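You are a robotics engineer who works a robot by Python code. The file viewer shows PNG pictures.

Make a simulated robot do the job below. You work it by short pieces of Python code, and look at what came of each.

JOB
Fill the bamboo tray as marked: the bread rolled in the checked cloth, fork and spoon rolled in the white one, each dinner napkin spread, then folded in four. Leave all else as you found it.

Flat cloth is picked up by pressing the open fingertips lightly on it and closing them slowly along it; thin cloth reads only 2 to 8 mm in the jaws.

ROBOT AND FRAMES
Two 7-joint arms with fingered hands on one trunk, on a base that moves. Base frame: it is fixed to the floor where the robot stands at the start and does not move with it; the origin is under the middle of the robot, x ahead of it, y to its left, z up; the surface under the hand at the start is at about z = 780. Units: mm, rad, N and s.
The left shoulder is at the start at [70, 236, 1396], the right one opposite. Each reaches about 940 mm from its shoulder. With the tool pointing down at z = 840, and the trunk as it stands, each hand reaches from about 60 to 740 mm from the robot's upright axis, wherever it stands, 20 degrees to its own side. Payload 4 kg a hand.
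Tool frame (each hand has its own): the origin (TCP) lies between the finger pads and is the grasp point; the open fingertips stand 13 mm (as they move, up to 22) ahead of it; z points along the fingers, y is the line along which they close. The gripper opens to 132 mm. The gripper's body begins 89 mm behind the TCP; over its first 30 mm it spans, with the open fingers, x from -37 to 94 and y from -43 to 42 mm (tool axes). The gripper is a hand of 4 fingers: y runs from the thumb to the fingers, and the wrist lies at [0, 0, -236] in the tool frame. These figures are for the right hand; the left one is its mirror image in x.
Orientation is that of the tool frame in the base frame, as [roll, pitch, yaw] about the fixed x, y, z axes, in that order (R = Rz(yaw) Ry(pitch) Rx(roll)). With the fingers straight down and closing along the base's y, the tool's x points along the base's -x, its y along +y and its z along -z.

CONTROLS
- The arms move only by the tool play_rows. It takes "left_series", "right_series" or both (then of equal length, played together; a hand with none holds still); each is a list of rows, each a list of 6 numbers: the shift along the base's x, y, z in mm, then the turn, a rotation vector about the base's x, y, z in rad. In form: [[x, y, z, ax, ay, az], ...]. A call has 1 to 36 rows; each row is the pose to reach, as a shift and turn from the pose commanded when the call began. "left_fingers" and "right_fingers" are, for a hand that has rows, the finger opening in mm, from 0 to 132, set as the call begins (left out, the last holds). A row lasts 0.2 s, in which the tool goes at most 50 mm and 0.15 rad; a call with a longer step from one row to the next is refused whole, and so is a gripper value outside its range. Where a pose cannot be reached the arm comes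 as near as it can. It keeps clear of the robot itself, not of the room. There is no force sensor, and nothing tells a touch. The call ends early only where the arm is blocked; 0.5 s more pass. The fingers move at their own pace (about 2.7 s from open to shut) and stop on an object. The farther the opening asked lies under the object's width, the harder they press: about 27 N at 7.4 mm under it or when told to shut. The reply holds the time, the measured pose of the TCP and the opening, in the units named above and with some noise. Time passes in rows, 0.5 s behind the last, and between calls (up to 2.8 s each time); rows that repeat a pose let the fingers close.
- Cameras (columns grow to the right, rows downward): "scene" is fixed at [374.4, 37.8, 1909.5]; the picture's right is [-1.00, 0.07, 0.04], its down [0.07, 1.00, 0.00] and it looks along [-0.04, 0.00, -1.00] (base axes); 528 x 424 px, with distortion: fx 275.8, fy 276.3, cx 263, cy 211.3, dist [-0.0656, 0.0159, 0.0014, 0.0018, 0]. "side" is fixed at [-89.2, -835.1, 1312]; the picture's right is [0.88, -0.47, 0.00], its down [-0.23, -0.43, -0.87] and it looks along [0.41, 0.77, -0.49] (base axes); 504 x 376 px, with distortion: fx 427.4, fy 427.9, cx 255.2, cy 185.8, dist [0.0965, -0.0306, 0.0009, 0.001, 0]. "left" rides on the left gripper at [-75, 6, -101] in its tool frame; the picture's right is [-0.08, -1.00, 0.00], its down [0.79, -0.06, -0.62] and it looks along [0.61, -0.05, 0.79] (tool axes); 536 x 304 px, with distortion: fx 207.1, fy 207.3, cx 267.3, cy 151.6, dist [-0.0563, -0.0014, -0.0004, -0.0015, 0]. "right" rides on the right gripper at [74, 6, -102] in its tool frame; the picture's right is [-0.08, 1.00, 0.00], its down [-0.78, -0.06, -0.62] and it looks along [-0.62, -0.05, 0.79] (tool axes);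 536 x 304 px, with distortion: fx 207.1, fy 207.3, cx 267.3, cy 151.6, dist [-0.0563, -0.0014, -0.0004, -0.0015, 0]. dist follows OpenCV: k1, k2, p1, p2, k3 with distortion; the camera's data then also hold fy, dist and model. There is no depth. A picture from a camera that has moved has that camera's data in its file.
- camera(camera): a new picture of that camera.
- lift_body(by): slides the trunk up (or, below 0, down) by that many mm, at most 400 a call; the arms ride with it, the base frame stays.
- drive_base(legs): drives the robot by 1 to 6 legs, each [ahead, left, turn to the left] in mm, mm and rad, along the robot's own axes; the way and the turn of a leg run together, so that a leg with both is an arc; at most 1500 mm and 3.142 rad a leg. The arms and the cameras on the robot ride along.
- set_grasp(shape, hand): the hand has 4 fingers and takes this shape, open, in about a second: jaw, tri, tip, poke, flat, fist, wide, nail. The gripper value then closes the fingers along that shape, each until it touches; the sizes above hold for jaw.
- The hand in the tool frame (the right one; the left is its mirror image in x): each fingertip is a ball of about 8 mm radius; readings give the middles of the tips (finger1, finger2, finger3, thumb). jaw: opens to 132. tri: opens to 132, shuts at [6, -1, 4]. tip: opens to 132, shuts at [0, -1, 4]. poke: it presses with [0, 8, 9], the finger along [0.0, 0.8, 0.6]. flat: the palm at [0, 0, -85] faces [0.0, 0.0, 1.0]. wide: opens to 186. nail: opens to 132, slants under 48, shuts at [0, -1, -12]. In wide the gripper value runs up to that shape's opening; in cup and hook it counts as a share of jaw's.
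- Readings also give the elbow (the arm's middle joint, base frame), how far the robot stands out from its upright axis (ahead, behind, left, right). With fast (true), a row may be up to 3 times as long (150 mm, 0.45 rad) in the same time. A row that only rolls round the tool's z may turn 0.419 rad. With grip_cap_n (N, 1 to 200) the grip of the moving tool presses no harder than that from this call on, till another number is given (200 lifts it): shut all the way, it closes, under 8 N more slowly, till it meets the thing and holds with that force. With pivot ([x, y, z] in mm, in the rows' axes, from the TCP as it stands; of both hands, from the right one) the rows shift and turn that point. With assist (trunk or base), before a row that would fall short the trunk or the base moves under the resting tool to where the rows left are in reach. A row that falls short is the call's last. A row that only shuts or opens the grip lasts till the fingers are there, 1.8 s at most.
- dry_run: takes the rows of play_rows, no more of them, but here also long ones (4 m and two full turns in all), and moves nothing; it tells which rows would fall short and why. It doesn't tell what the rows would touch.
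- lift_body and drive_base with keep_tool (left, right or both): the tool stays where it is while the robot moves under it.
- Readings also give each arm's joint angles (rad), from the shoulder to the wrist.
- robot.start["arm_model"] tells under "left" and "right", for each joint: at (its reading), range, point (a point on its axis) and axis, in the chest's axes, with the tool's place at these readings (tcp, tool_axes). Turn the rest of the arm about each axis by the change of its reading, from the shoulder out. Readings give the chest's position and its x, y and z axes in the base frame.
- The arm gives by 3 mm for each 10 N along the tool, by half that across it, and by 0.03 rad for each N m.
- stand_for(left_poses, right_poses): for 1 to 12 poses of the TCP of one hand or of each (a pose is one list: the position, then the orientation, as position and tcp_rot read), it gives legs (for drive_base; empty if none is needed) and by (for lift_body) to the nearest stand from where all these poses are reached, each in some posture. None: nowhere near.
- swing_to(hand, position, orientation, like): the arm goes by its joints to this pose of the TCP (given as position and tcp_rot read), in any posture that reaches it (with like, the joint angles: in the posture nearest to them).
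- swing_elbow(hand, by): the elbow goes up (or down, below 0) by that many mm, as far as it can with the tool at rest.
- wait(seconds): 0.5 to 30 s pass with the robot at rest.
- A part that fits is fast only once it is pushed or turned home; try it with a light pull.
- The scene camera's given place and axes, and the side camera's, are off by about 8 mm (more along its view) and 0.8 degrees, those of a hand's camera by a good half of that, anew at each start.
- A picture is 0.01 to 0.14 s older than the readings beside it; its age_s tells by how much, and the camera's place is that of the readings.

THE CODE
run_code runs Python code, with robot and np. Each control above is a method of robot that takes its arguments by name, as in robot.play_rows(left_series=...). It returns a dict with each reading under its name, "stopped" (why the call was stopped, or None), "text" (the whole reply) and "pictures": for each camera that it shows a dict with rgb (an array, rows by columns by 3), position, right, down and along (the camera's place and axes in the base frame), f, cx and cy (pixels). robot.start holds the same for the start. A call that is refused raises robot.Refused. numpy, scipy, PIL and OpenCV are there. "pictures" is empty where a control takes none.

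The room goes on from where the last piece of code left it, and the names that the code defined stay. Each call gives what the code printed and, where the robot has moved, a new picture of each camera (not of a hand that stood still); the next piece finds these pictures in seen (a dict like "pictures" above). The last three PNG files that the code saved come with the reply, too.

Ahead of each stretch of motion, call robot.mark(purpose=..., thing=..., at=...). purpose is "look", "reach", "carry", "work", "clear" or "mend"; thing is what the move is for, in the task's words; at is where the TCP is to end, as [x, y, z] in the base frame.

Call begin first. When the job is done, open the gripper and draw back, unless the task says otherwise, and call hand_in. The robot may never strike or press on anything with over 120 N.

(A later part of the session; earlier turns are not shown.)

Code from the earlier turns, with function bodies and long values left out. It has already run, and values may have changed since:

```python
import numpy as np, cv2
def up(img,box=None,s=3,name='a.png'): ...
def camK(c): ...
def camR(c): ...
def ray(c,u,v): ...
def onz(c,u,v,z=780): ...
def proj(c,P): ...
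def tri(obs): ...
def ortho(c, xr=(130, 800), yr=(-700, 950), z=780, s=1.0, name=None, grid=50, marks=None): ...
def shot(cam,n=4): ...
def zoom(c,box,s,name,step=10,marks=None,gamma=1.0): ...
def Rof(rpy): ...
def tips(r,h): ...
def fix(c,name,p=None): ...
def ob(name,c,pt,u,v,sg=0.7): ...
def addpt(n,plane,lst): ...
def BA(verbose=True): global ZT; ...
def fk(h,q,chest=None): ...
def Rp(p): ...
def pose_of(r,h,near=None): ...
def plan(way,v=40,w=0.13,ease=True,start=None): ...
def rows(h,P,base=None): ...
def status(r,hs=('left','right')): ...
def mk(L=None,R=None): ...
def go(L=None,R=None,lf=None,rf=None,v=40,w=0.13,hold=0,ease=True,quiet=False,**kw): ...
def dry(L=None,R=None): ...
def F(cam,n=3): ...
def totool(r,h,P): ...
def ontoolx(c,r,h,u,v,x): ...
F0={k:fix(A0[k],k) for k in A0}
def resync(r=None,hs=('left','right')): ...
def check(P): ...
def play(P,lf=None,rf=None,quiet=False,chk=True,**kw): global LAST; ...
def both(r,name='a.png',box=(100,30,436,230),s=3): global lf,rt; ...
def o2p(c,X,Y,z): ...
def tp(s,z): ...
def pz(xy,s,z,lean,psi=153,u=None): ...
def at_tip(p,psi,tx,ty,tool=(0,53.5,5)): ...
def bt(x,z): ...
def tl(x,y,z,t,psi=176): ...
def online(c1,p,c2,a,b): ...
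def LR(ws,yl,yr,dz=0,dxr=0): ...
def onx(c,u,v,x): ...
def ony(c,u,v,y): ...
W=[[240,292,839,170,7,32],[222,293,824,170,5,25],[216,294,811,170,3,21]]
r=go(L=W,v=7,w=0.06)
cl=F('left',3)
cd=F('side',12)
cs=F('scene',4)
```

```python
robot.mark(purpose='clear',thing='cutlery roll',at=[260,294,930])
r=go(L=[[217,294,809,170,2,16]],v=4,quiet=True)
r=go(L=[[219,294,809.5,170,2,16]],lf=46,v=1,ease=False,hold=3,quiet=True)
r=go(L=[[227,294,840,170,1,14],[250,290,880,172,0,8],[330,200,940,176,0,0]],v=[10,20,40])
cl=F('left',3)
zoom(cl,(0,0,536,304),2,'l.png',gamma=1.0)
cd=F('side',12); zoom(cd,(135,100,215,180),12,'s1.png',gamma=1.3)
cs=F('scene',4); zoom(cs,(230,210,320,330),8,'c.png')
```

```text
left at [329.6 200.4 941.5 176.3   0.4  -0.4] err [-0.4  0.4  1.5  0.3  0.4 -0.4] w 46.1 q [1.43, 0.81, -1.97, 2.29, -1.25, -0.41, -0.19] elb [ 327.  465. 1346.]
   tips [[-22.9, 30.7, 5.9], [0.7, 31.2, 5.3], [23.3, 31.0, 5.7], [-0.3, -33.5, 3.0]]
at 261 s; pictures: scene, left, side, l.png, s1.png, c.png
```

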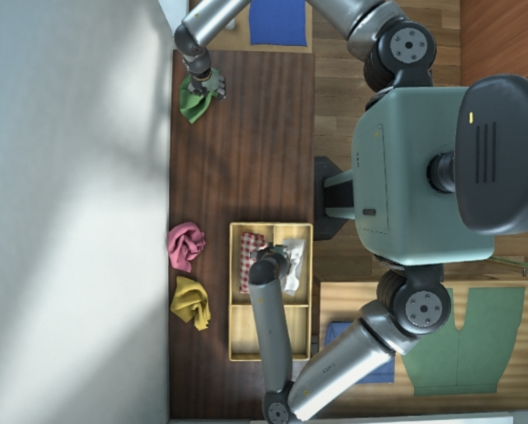

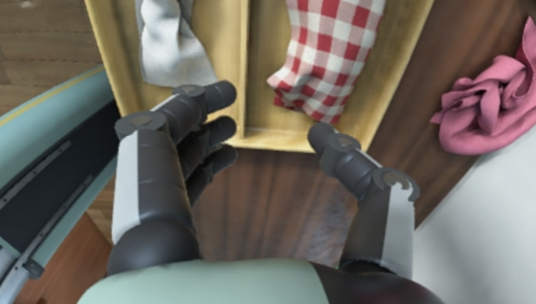

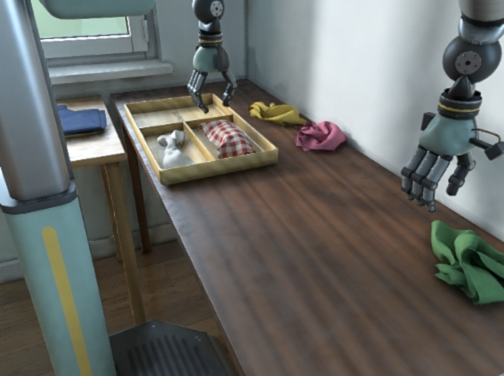

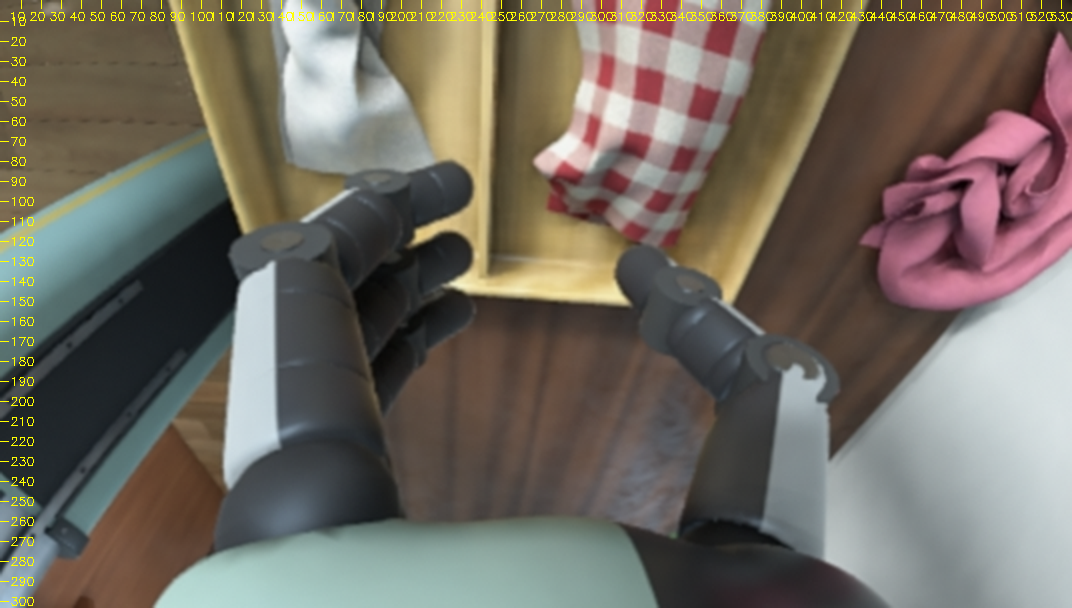

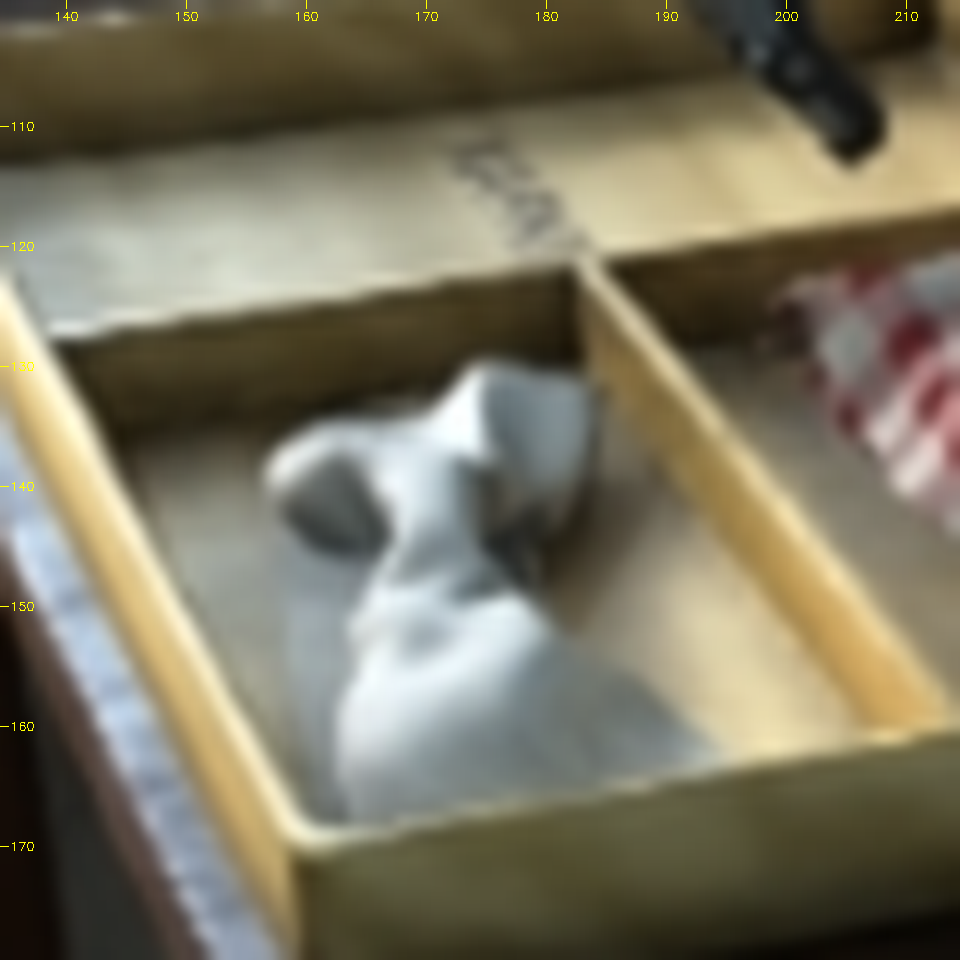

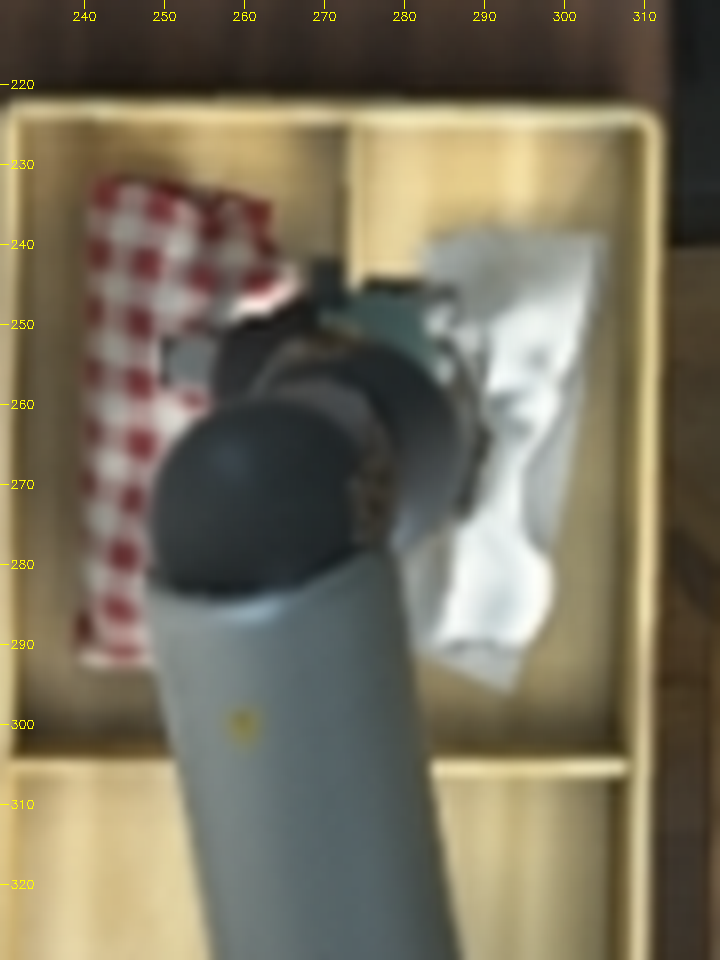

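```python
cr=F('right',4); cd=F('side',6)
zoom(cr,(80,0,330,180),4,'r.png',gamma=0.8)
zoom(cd,(415,205,504,315),9,'s1.png',gamma=0.8)
ortho(F0['scene'],(450,700),(-580,-290),800,3.6,'o1.png',50)
```

```text
at 261 s; pictures: r.png, s1.png, o1.png
```

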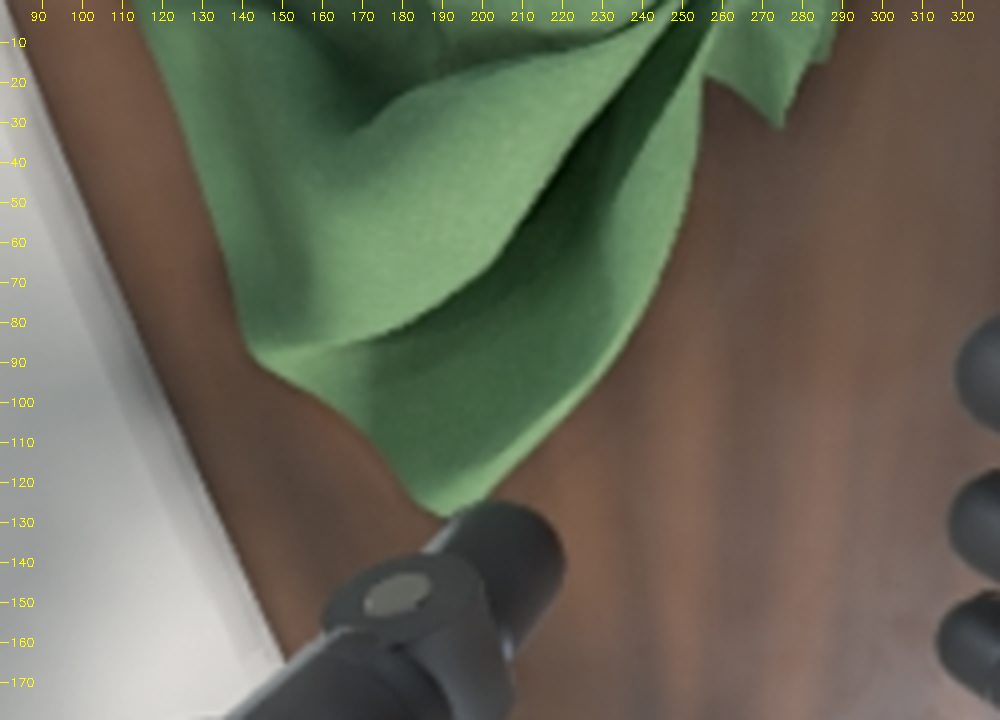

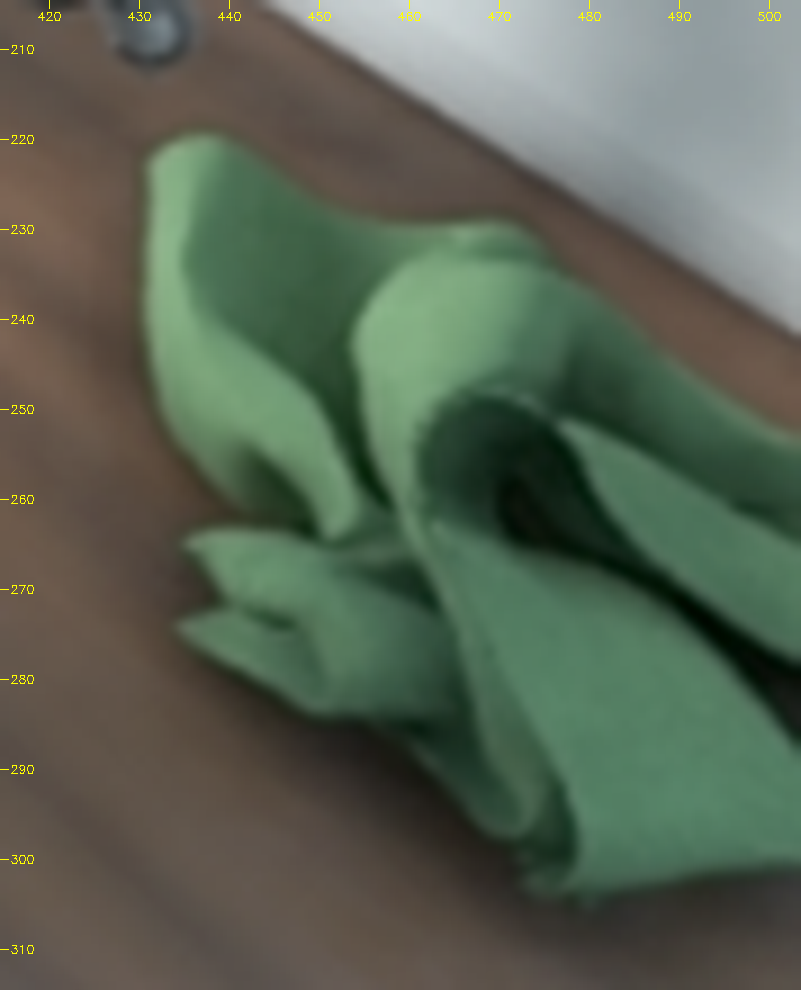

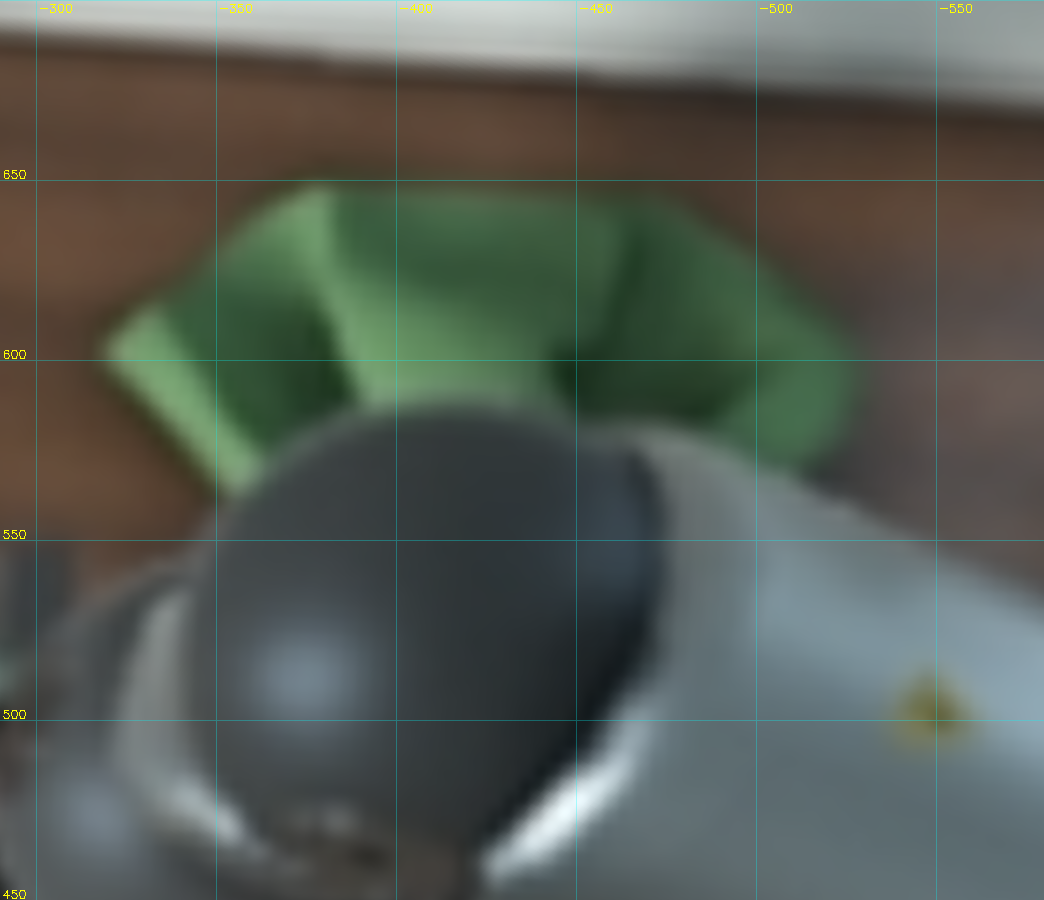

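```python
print(tri([(cr,274,31.5),(cd,435,264.7)]),tri([(cr,285,15.5),(cd,434,274.5)]))
robot.mark(purpose='reach',thing='green napkin',at=[490,-440,810])
r=go(R=[[500,-490,895,180,0,0]],rf=70,v=30)
cr1=F('right',4); cd=F('side',6); cs=F('scene',4)
zoom(cr1,(60,0,400,230),3.2,'r.png',gamma=0.8)
```

```text
(array([ 497.7, -426.3,  791.6]), [2.513404724908289, 2.5134047249083076]) (array([ 485.7, -437.9,  781.7]), [1.9965805031791495, 1.9965805031791581])
right at [ 499.2 -492.3  896.9  180.4   -0.1    0.1] err [-0.8 -2.3  1.9  0.4 -0.1  0.1] w 68.8 q [1.39, 1.09, -1.92, 1.37, -1.05, 0.01, -1.27] elb [ 250. -528. 1349.]
   tips [[22.9, 43.4, 4.5], [0.2, 42.9, 4.4], [-23.3, 42.1, 5.2], [-0.3, -43.9, 3.3]]
at 263 s; pictures: scene, right, side, r.png
```

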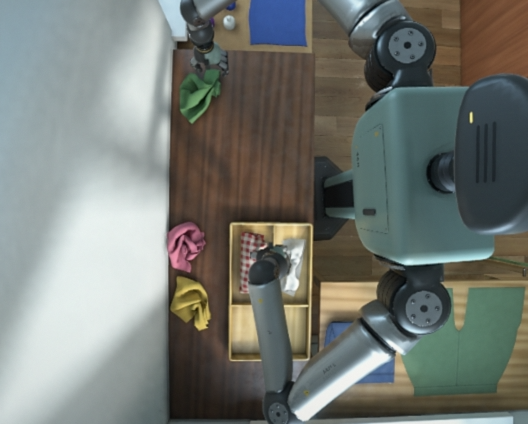

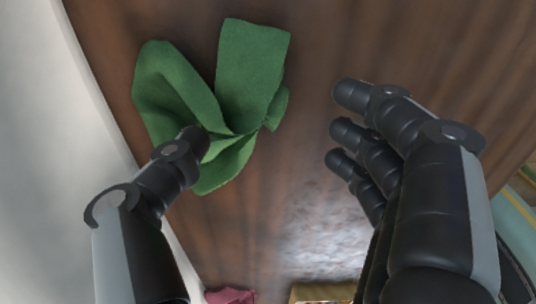

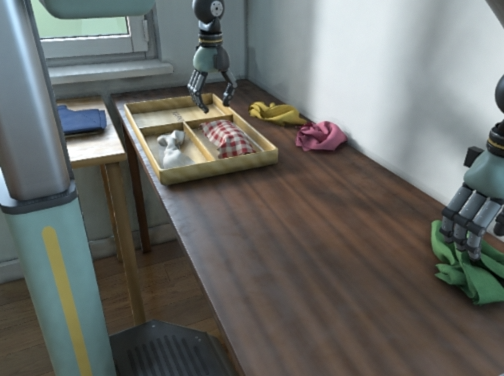

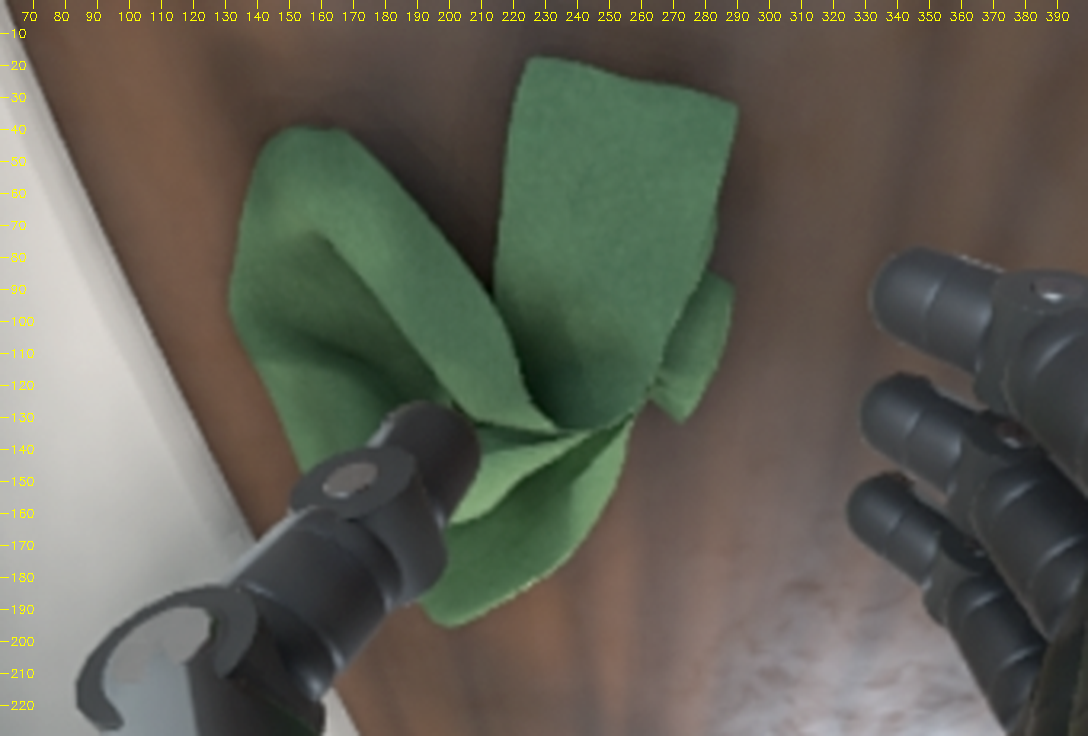

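```python
r=go(R=[[488,-455,875,130,0,0],[486,-436,842,92,0,0]],rf=46,v=25)
cr2=F('right',4); cd=F('side',6)
zoom(cr2,(170,20,370,200),5,'r.png',gamma=0.7)
```

```text
right at [ 485.1 -435.9  842.5   92.5    0.1    0.1] err [-0.9  0.1  0.5  0.5  0.1  0.1] w 46.1 q [1.15, 1.02, -1.73, 1.4, -1.02, -0.12, 0.31] elb [ 257. -516. 1307.]
   tips [[23.1, 31.2, 4.5], [0.0, 31.3, 4.8], [-23.2, 31.1, 4.3], [-0.3, -31.8, 2.3]]
at 266 s; pictures: scene, right, side, r.png
```

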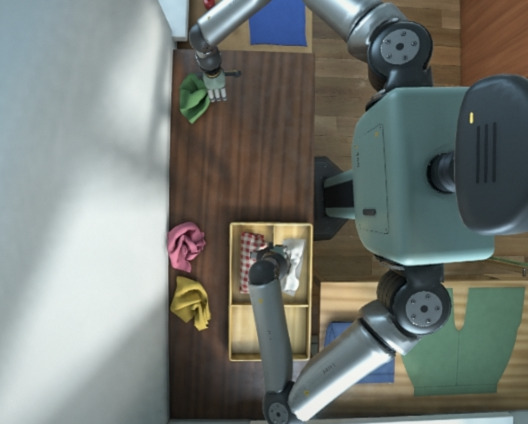

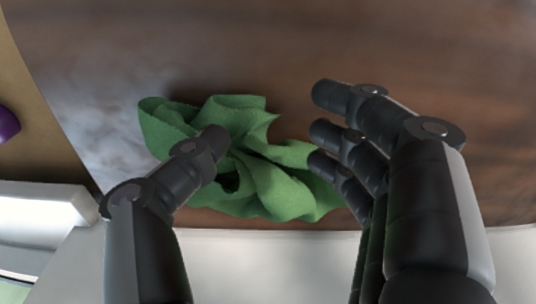

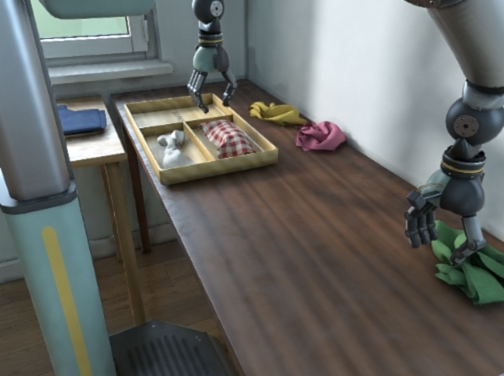

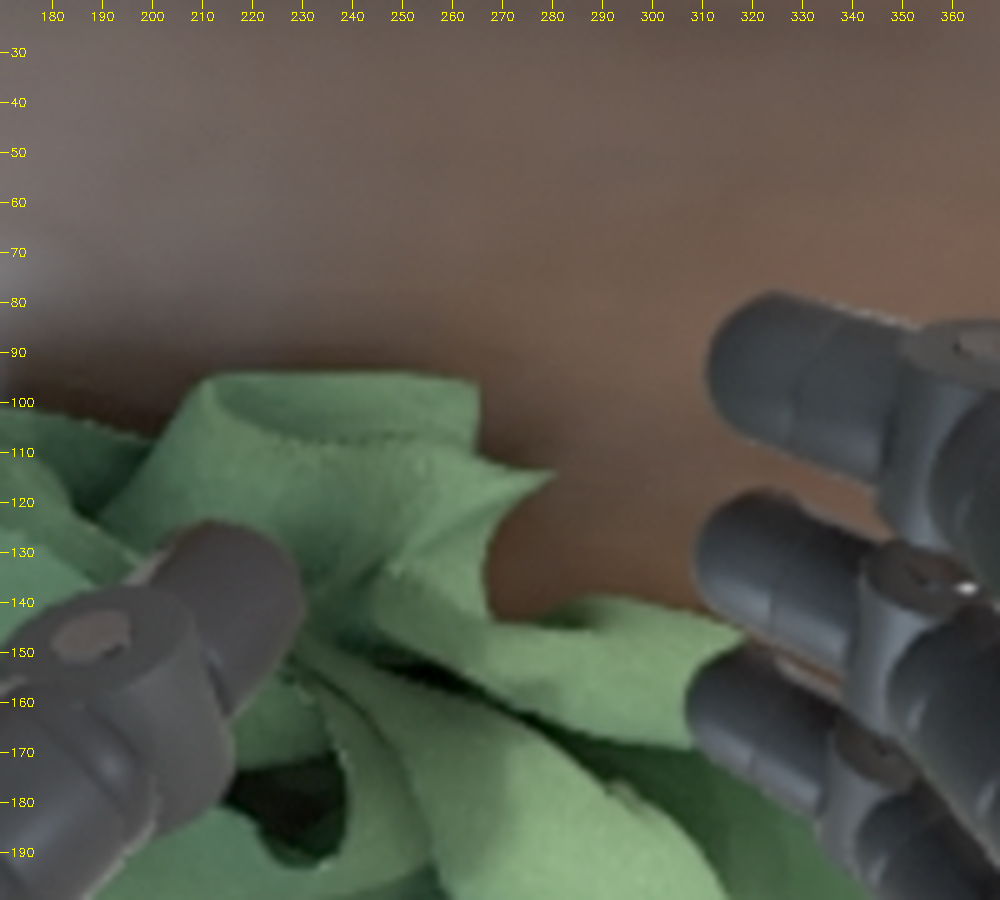

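```python
print('tip',tri([(cr,274.3,31.5),(cr2,281,114),(cr1,273,131.5)]))
print('lower',tri([(cr,285.5,15.5),(cr2,265,96)]))
print('left fold',tri([(cr1,287.5,89),(cr2,211,95.5)]))
print('inner',tri([(cr,256,18),(cr2,268,143)]))
for p,z in [((250,108),800),((225,107),800),((250,130),800),((230,125),802),((300,140),790),((240,94),783)]: print(p,onz(cr2,*p,z).round(0))
```

```text
tip (array([ 496. , -424.2,  790.3]), [0.4071100866439609, 1.4351365810240806, 1.7674824103254416])
lower (array([ 484.4, -436.1,  784. ]), [0.24960949725577947, 0.24960949725562387])
left fold (array([ 477.9, -476.2,  792.6]), [1.044593720267802, 1.0445937202677618])
inner (array([ 512.2, -436.3,  808.3]), [1.827799967839986, 1.8277999678400105])
(250, 108) [ 487. -447.  800.]
(225, 107) [ 485. -465.  800.]
(250, 130) [ 505. -448.  800.]
(230, 125) [ 499. -463.  802.]
(300, 140) [ 524. -407.  790.]
(240, 94) [ 483. -455.  783.]
at 266 s; pictures: none, as the robot has not moved
```

```python
robot.mark(purpose='reach',thing='green napkin',at=[500,-442,804])
W=[[476,-440,842,140,0,-15],[478,-442,822,180,0,-33],[482,-442,807,180,0,-35]]
r=go(R=W,rf=20,v=[20,20,8])
print(tips(r,'right'))
cr3=F('right',4); cd=F('side',6)
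zoom(cr3,(170,40,370,220),5,'r.png',gamma=0.7)
zoom(cd,(395,205,504,315),9,'s1.png',gamma=0.8)
```

```text
right at [ 480.9 -442.7  808.3  180.3   -0.2  -35. ] err [-1.1 -0.7  1.3  0.3 -0.2  0. ] w 21.1 q [0.96, 1.23, -2.03, 1.67, 0.09, -0.42, -1.46] elb [ 182. -555. 1305.]
   tips [[22.9, 17.5, 4.7], [-0.3, 18.5, 5.5], [-22.8, 17.6, 4.5], [-0.2, -18.9, 3.6]]
[[ 469.3 -465.7  794.5]
 [ 468.9 -442.5  793.2]
 [ 469.  -420.   794.4]
 [ 498.4 -442.4  816.2]]
at 270 s; pictures: scene, right, side, r.png, s1.png
```

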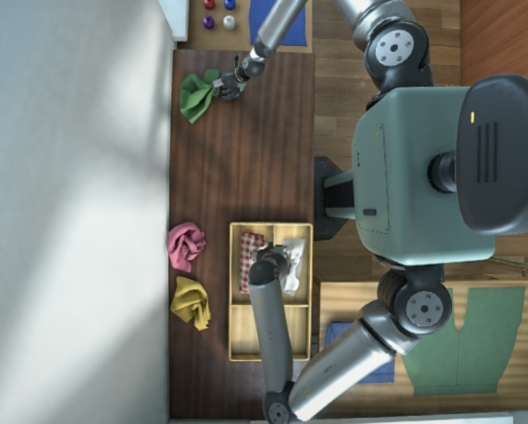

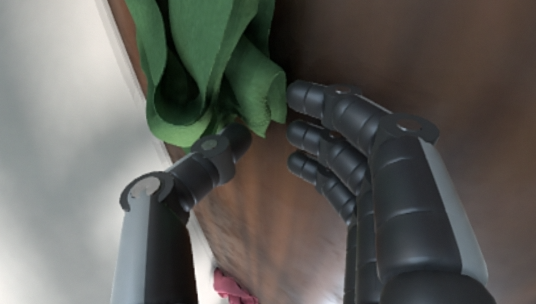

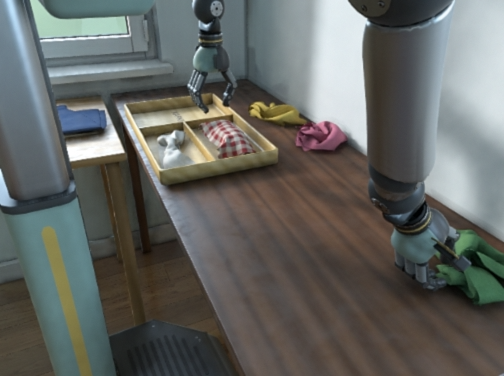

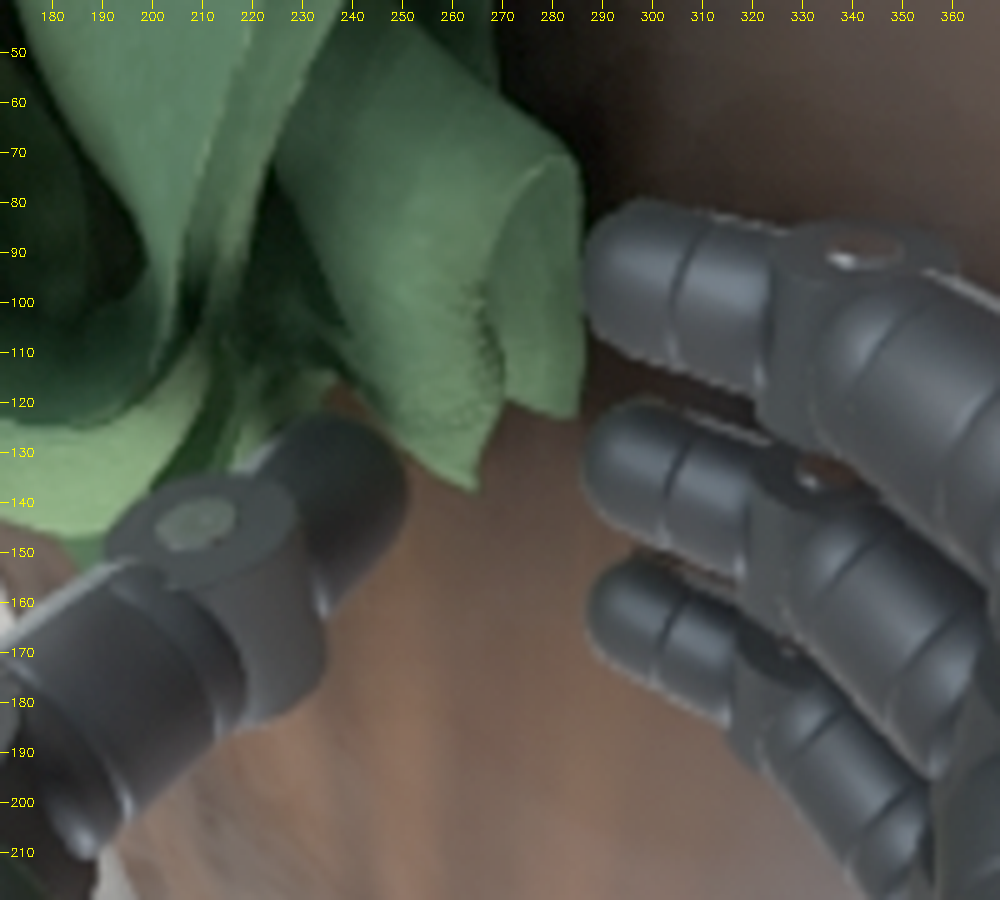

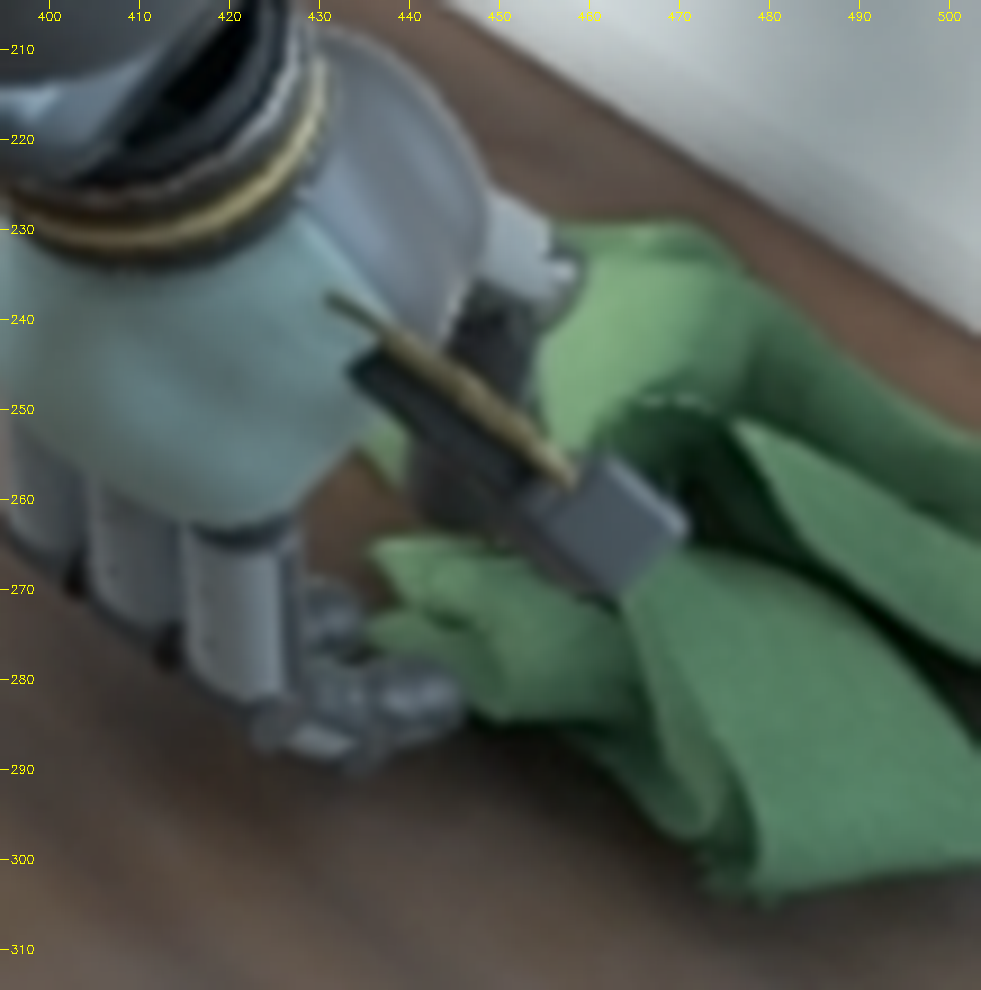

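```python
print('tip',tri([(cr3,265,138),(cr2,281,114)]),'lower',tri([(cr3,284,123),(cr2,265,96)]),'fold',tri([(cr3,282,70.5),(cr2,211,95.5)]))
lip2=[(218,104),(225,107),(235,108),(245,107.5),(255,108),(265,111),(272,113)]
lip3=np.array([(278,73),(273,78),(269,85),(267.5,93),(267,100),(268.5,107),(270,114),(270,120),(268,127),(266,134)],float)
from scipy.interpolate import interp1d
f=interp1d(np.arange(len(lip3)),lip3,axis=0)
for p in lip2:
    best=min((tri([(cr2,*p),(cr3,*f(t))]) for t in np.linspace(0,len(lip3)-1,90)),key=lambda a:a[1][0])
    print(p,best)
```

```text
tip (array([ 498.3, -423.2,  787.5]), [0.5656481668099257, 0.5656481668100124]) lower (array([ 485.5, -435.8,  780.8]), [0.3510798114965436, 0.35107981149652034]) fold (array([ 478.3, -475.4,  792.8]), [0.4822715423144118, 0.4822715423144603])
(218, 104) (array([ 482. , -469.5,  799.9]), [0.43951868338368794, 0.4395186833836683])
(225, 107) (array([ 487.6, -466.3,  792.9]), [0.7999881047795867, 0.799988104779621])
(235, 108) (array([ 494.9, -461.1,  781.7]), [0.08859110934737838, 0.0885911093473186])
(245, 107.5) (array([ 491.2, -451.8,  789.2]), [0.022380635102576235, 0.022380635102784468])
(255, 108) (array([ 494.8, -444.5,  783.5]), [0.025004160340351862, 0.025004160340403373])
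(265, 111) (array([ 504. , -436.7,  771.2]), [0.04003778858412521, 0.040037788584204384])
(272, 113) (array([ 511.4, -430.5,  761.2]), [0.044735096617014684, 0.0447350966170448])
at 270 s; pictures: none, as the robot has not moved
```

```python
r=go(R=[[492,-447,804.5,180,0,-35],[503,-447,804.5,180,0,-35]],v=6,quiet=True)
r=go(R=[[501,-447,799,180,0,-33]],rf=0,v=2,ease=False,hold=3,grip_cap_n=7.5)
print(tips(r,'right'))
cr3=F('right',4); cd=F('side',6)
zoom(cr3,(170,40,370,220),5,'r.png',gamma=0.7)
zoom(cd,(395,205,504,315),9,'s1.png',gamma=0.8)
```

```text
right at [ 500.  -446.3  799.4  180.3    0.2  -33. ] err [-1.   0.7  0.4  0.3  0.2 -0. ] w 0.0 q [0.98, 1.18, -2.01, 1.59, 0.01, -0.37, -1.42] elb [ 196. -548. 1299.]
   tips [[22.8, 2.4, 6.0], [0.0, 7.8, 6.8], [-23.8, 4.3, 6.3], [-0.1, -5.9, 4.7]]
[[ 501.4 -469.1  793.1]
 [ 497.2 -446.3  789.4]
 [ 499.7 -422.5  791.8]
 [ 507.5 -446.2  798.7]]
at 274 s; pictures: scene, right, side, r.png, s1.png
```

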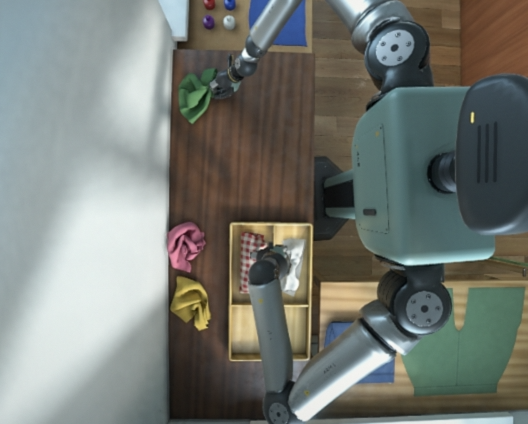

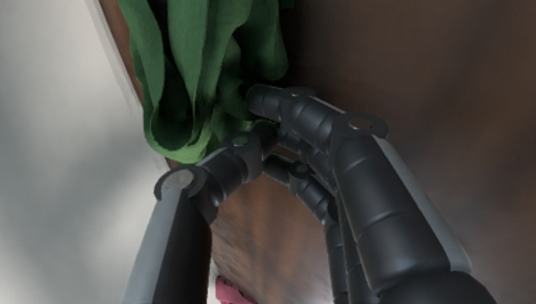

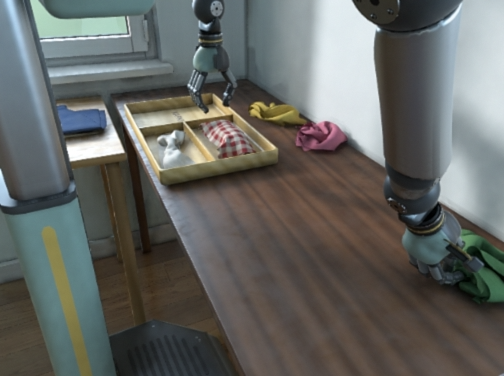

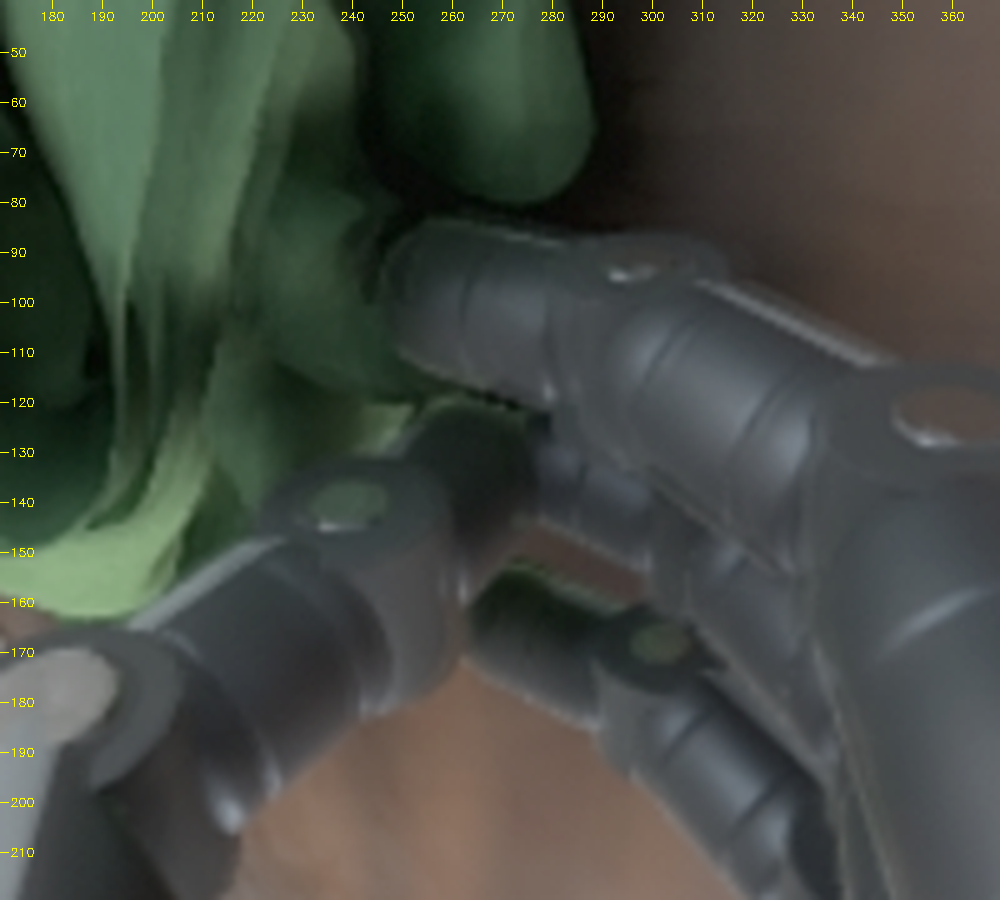

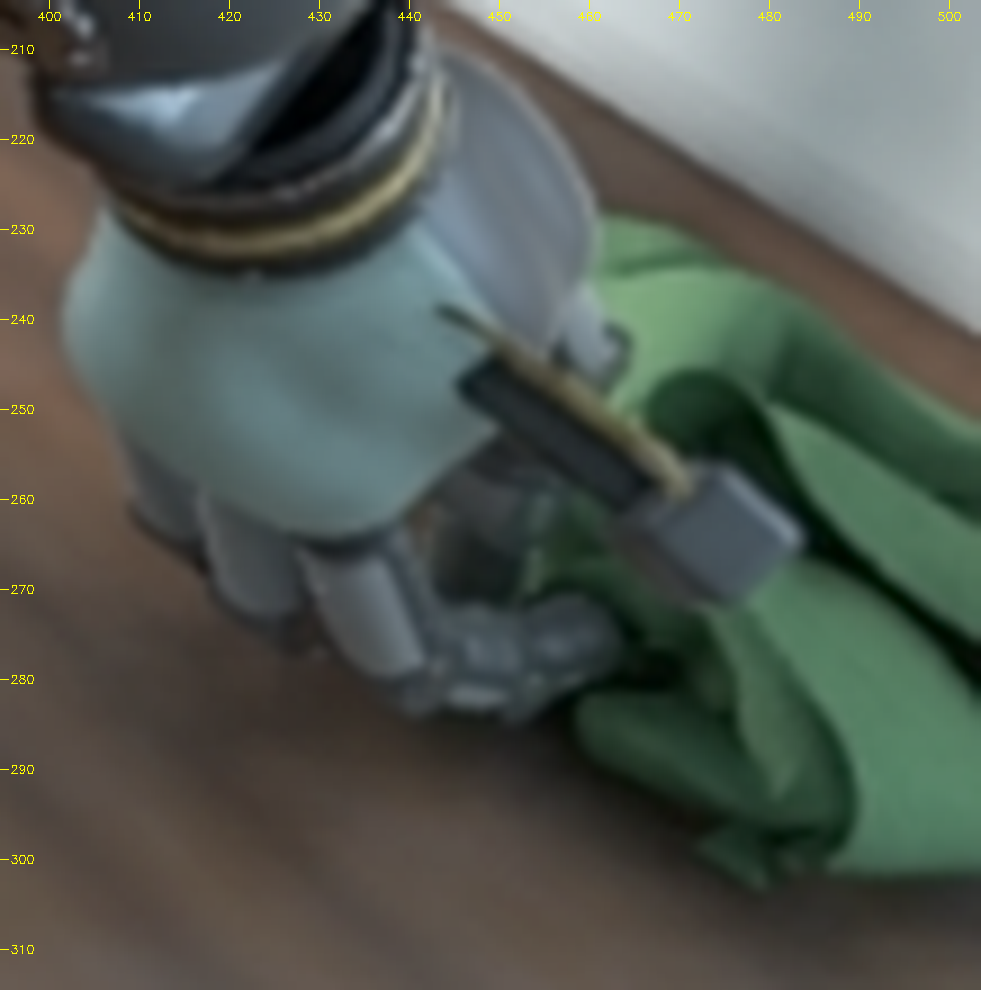

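```python
r=go(R=[[480,-447,835,180,0,-20]],v=12)
cr3=F('right',4); cd=F('side',6)
zoom(cr3,(130,20,370,220),4.5,'r.png',gamma=0.7)
zoom(cd,(395,205,504,315),9,'s1.png',gamma=0.8)
```

```text
right at [ 479.5 -448.1  834.5  180.2   -0.1  -20.3] err [-0.5 -1.1 -0.5  0.2 -0.1 -0.3] w 0.0 q [1.19, 1.24, -2.0, 1.68, -0.45, -0.33, -1.28] elb [ 193. -556. 1331.]
   tips [[22.7, 3.4, 4.2], [0.0, 7.8, 6.8], [-21.9, 4.3, 5.2], [-0.5, -6.9, 3.2]]
at 280 s; pictures: scene, right, side, r.png, s1.png
```

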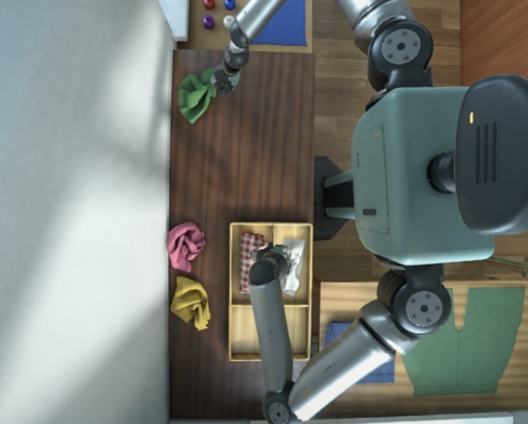

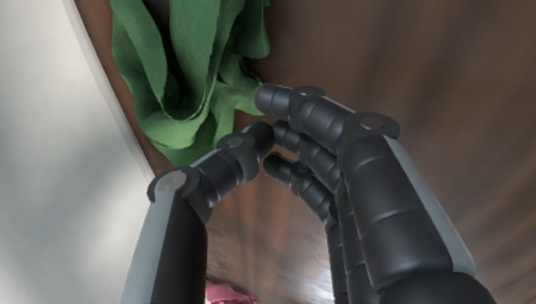

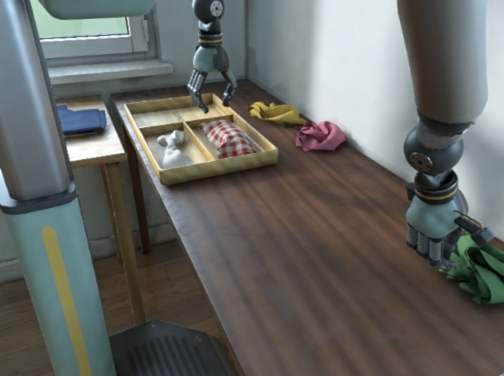

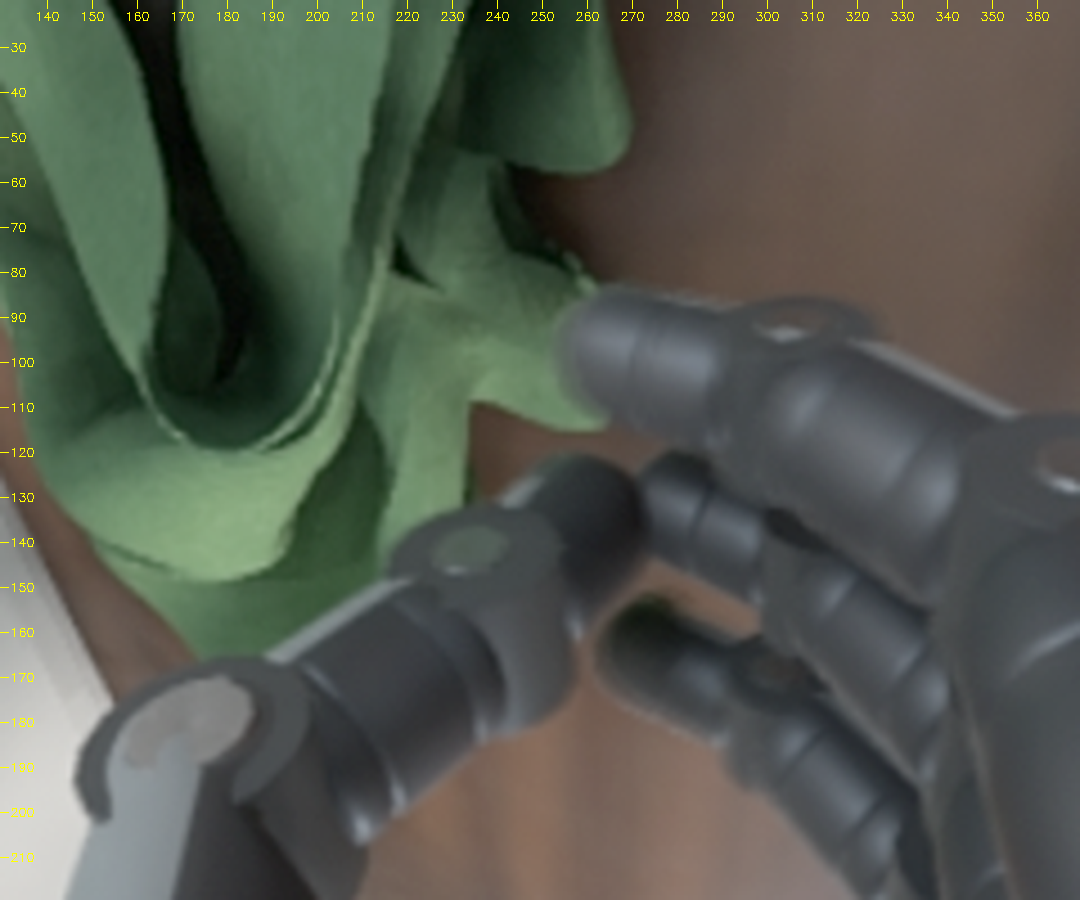

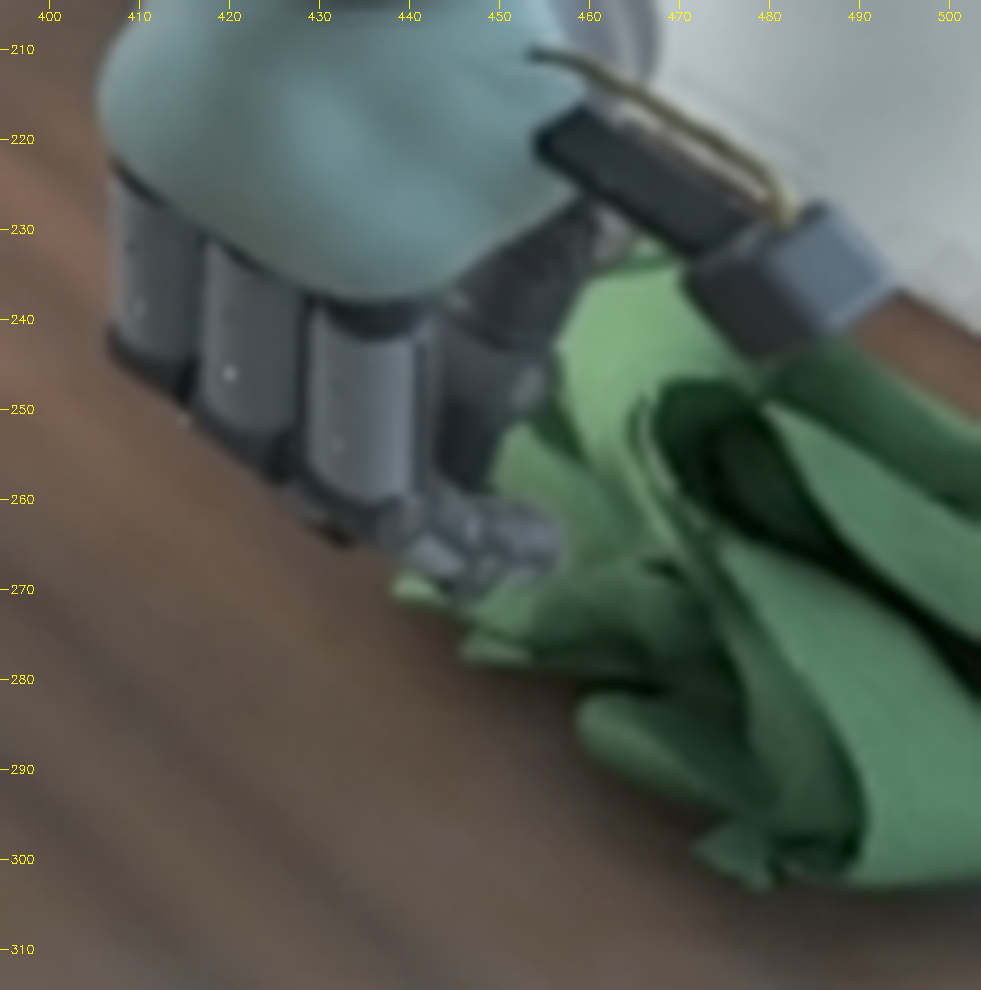

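```python
robot.mark(purpose='mend',thing='green napkin',at=[520,-520,795])
r=go(R=[[495,-480,868,180,0,-8],[520,-522,862,180,0,0]],rf=80,v=25)
cr3=F('right',4); cs=F('scene',4)
zoom(cr3,(100,0,400,220),3.5,'r.png',gamma=0.7)
```

```text
right at [ 520.  -523.6  860.6  180.2   -0.1    0.1] err [ 0.  -1.6 -1.4  0.2 -0.1  0.1] w 79.1 q [1.33, 0.98, -1.97, 1.12, -0.97, 0.12, -1.37] elb [ 278. -507. 1332.]
   tips [[23.8, 47.7, 5.7], [-0.1, 47.3, 5.9], [-22.3, 48.1, 4.7], [0.9, -49.7, 3.5]]
at 282 s; pictures: scene, right, side, r.png
```

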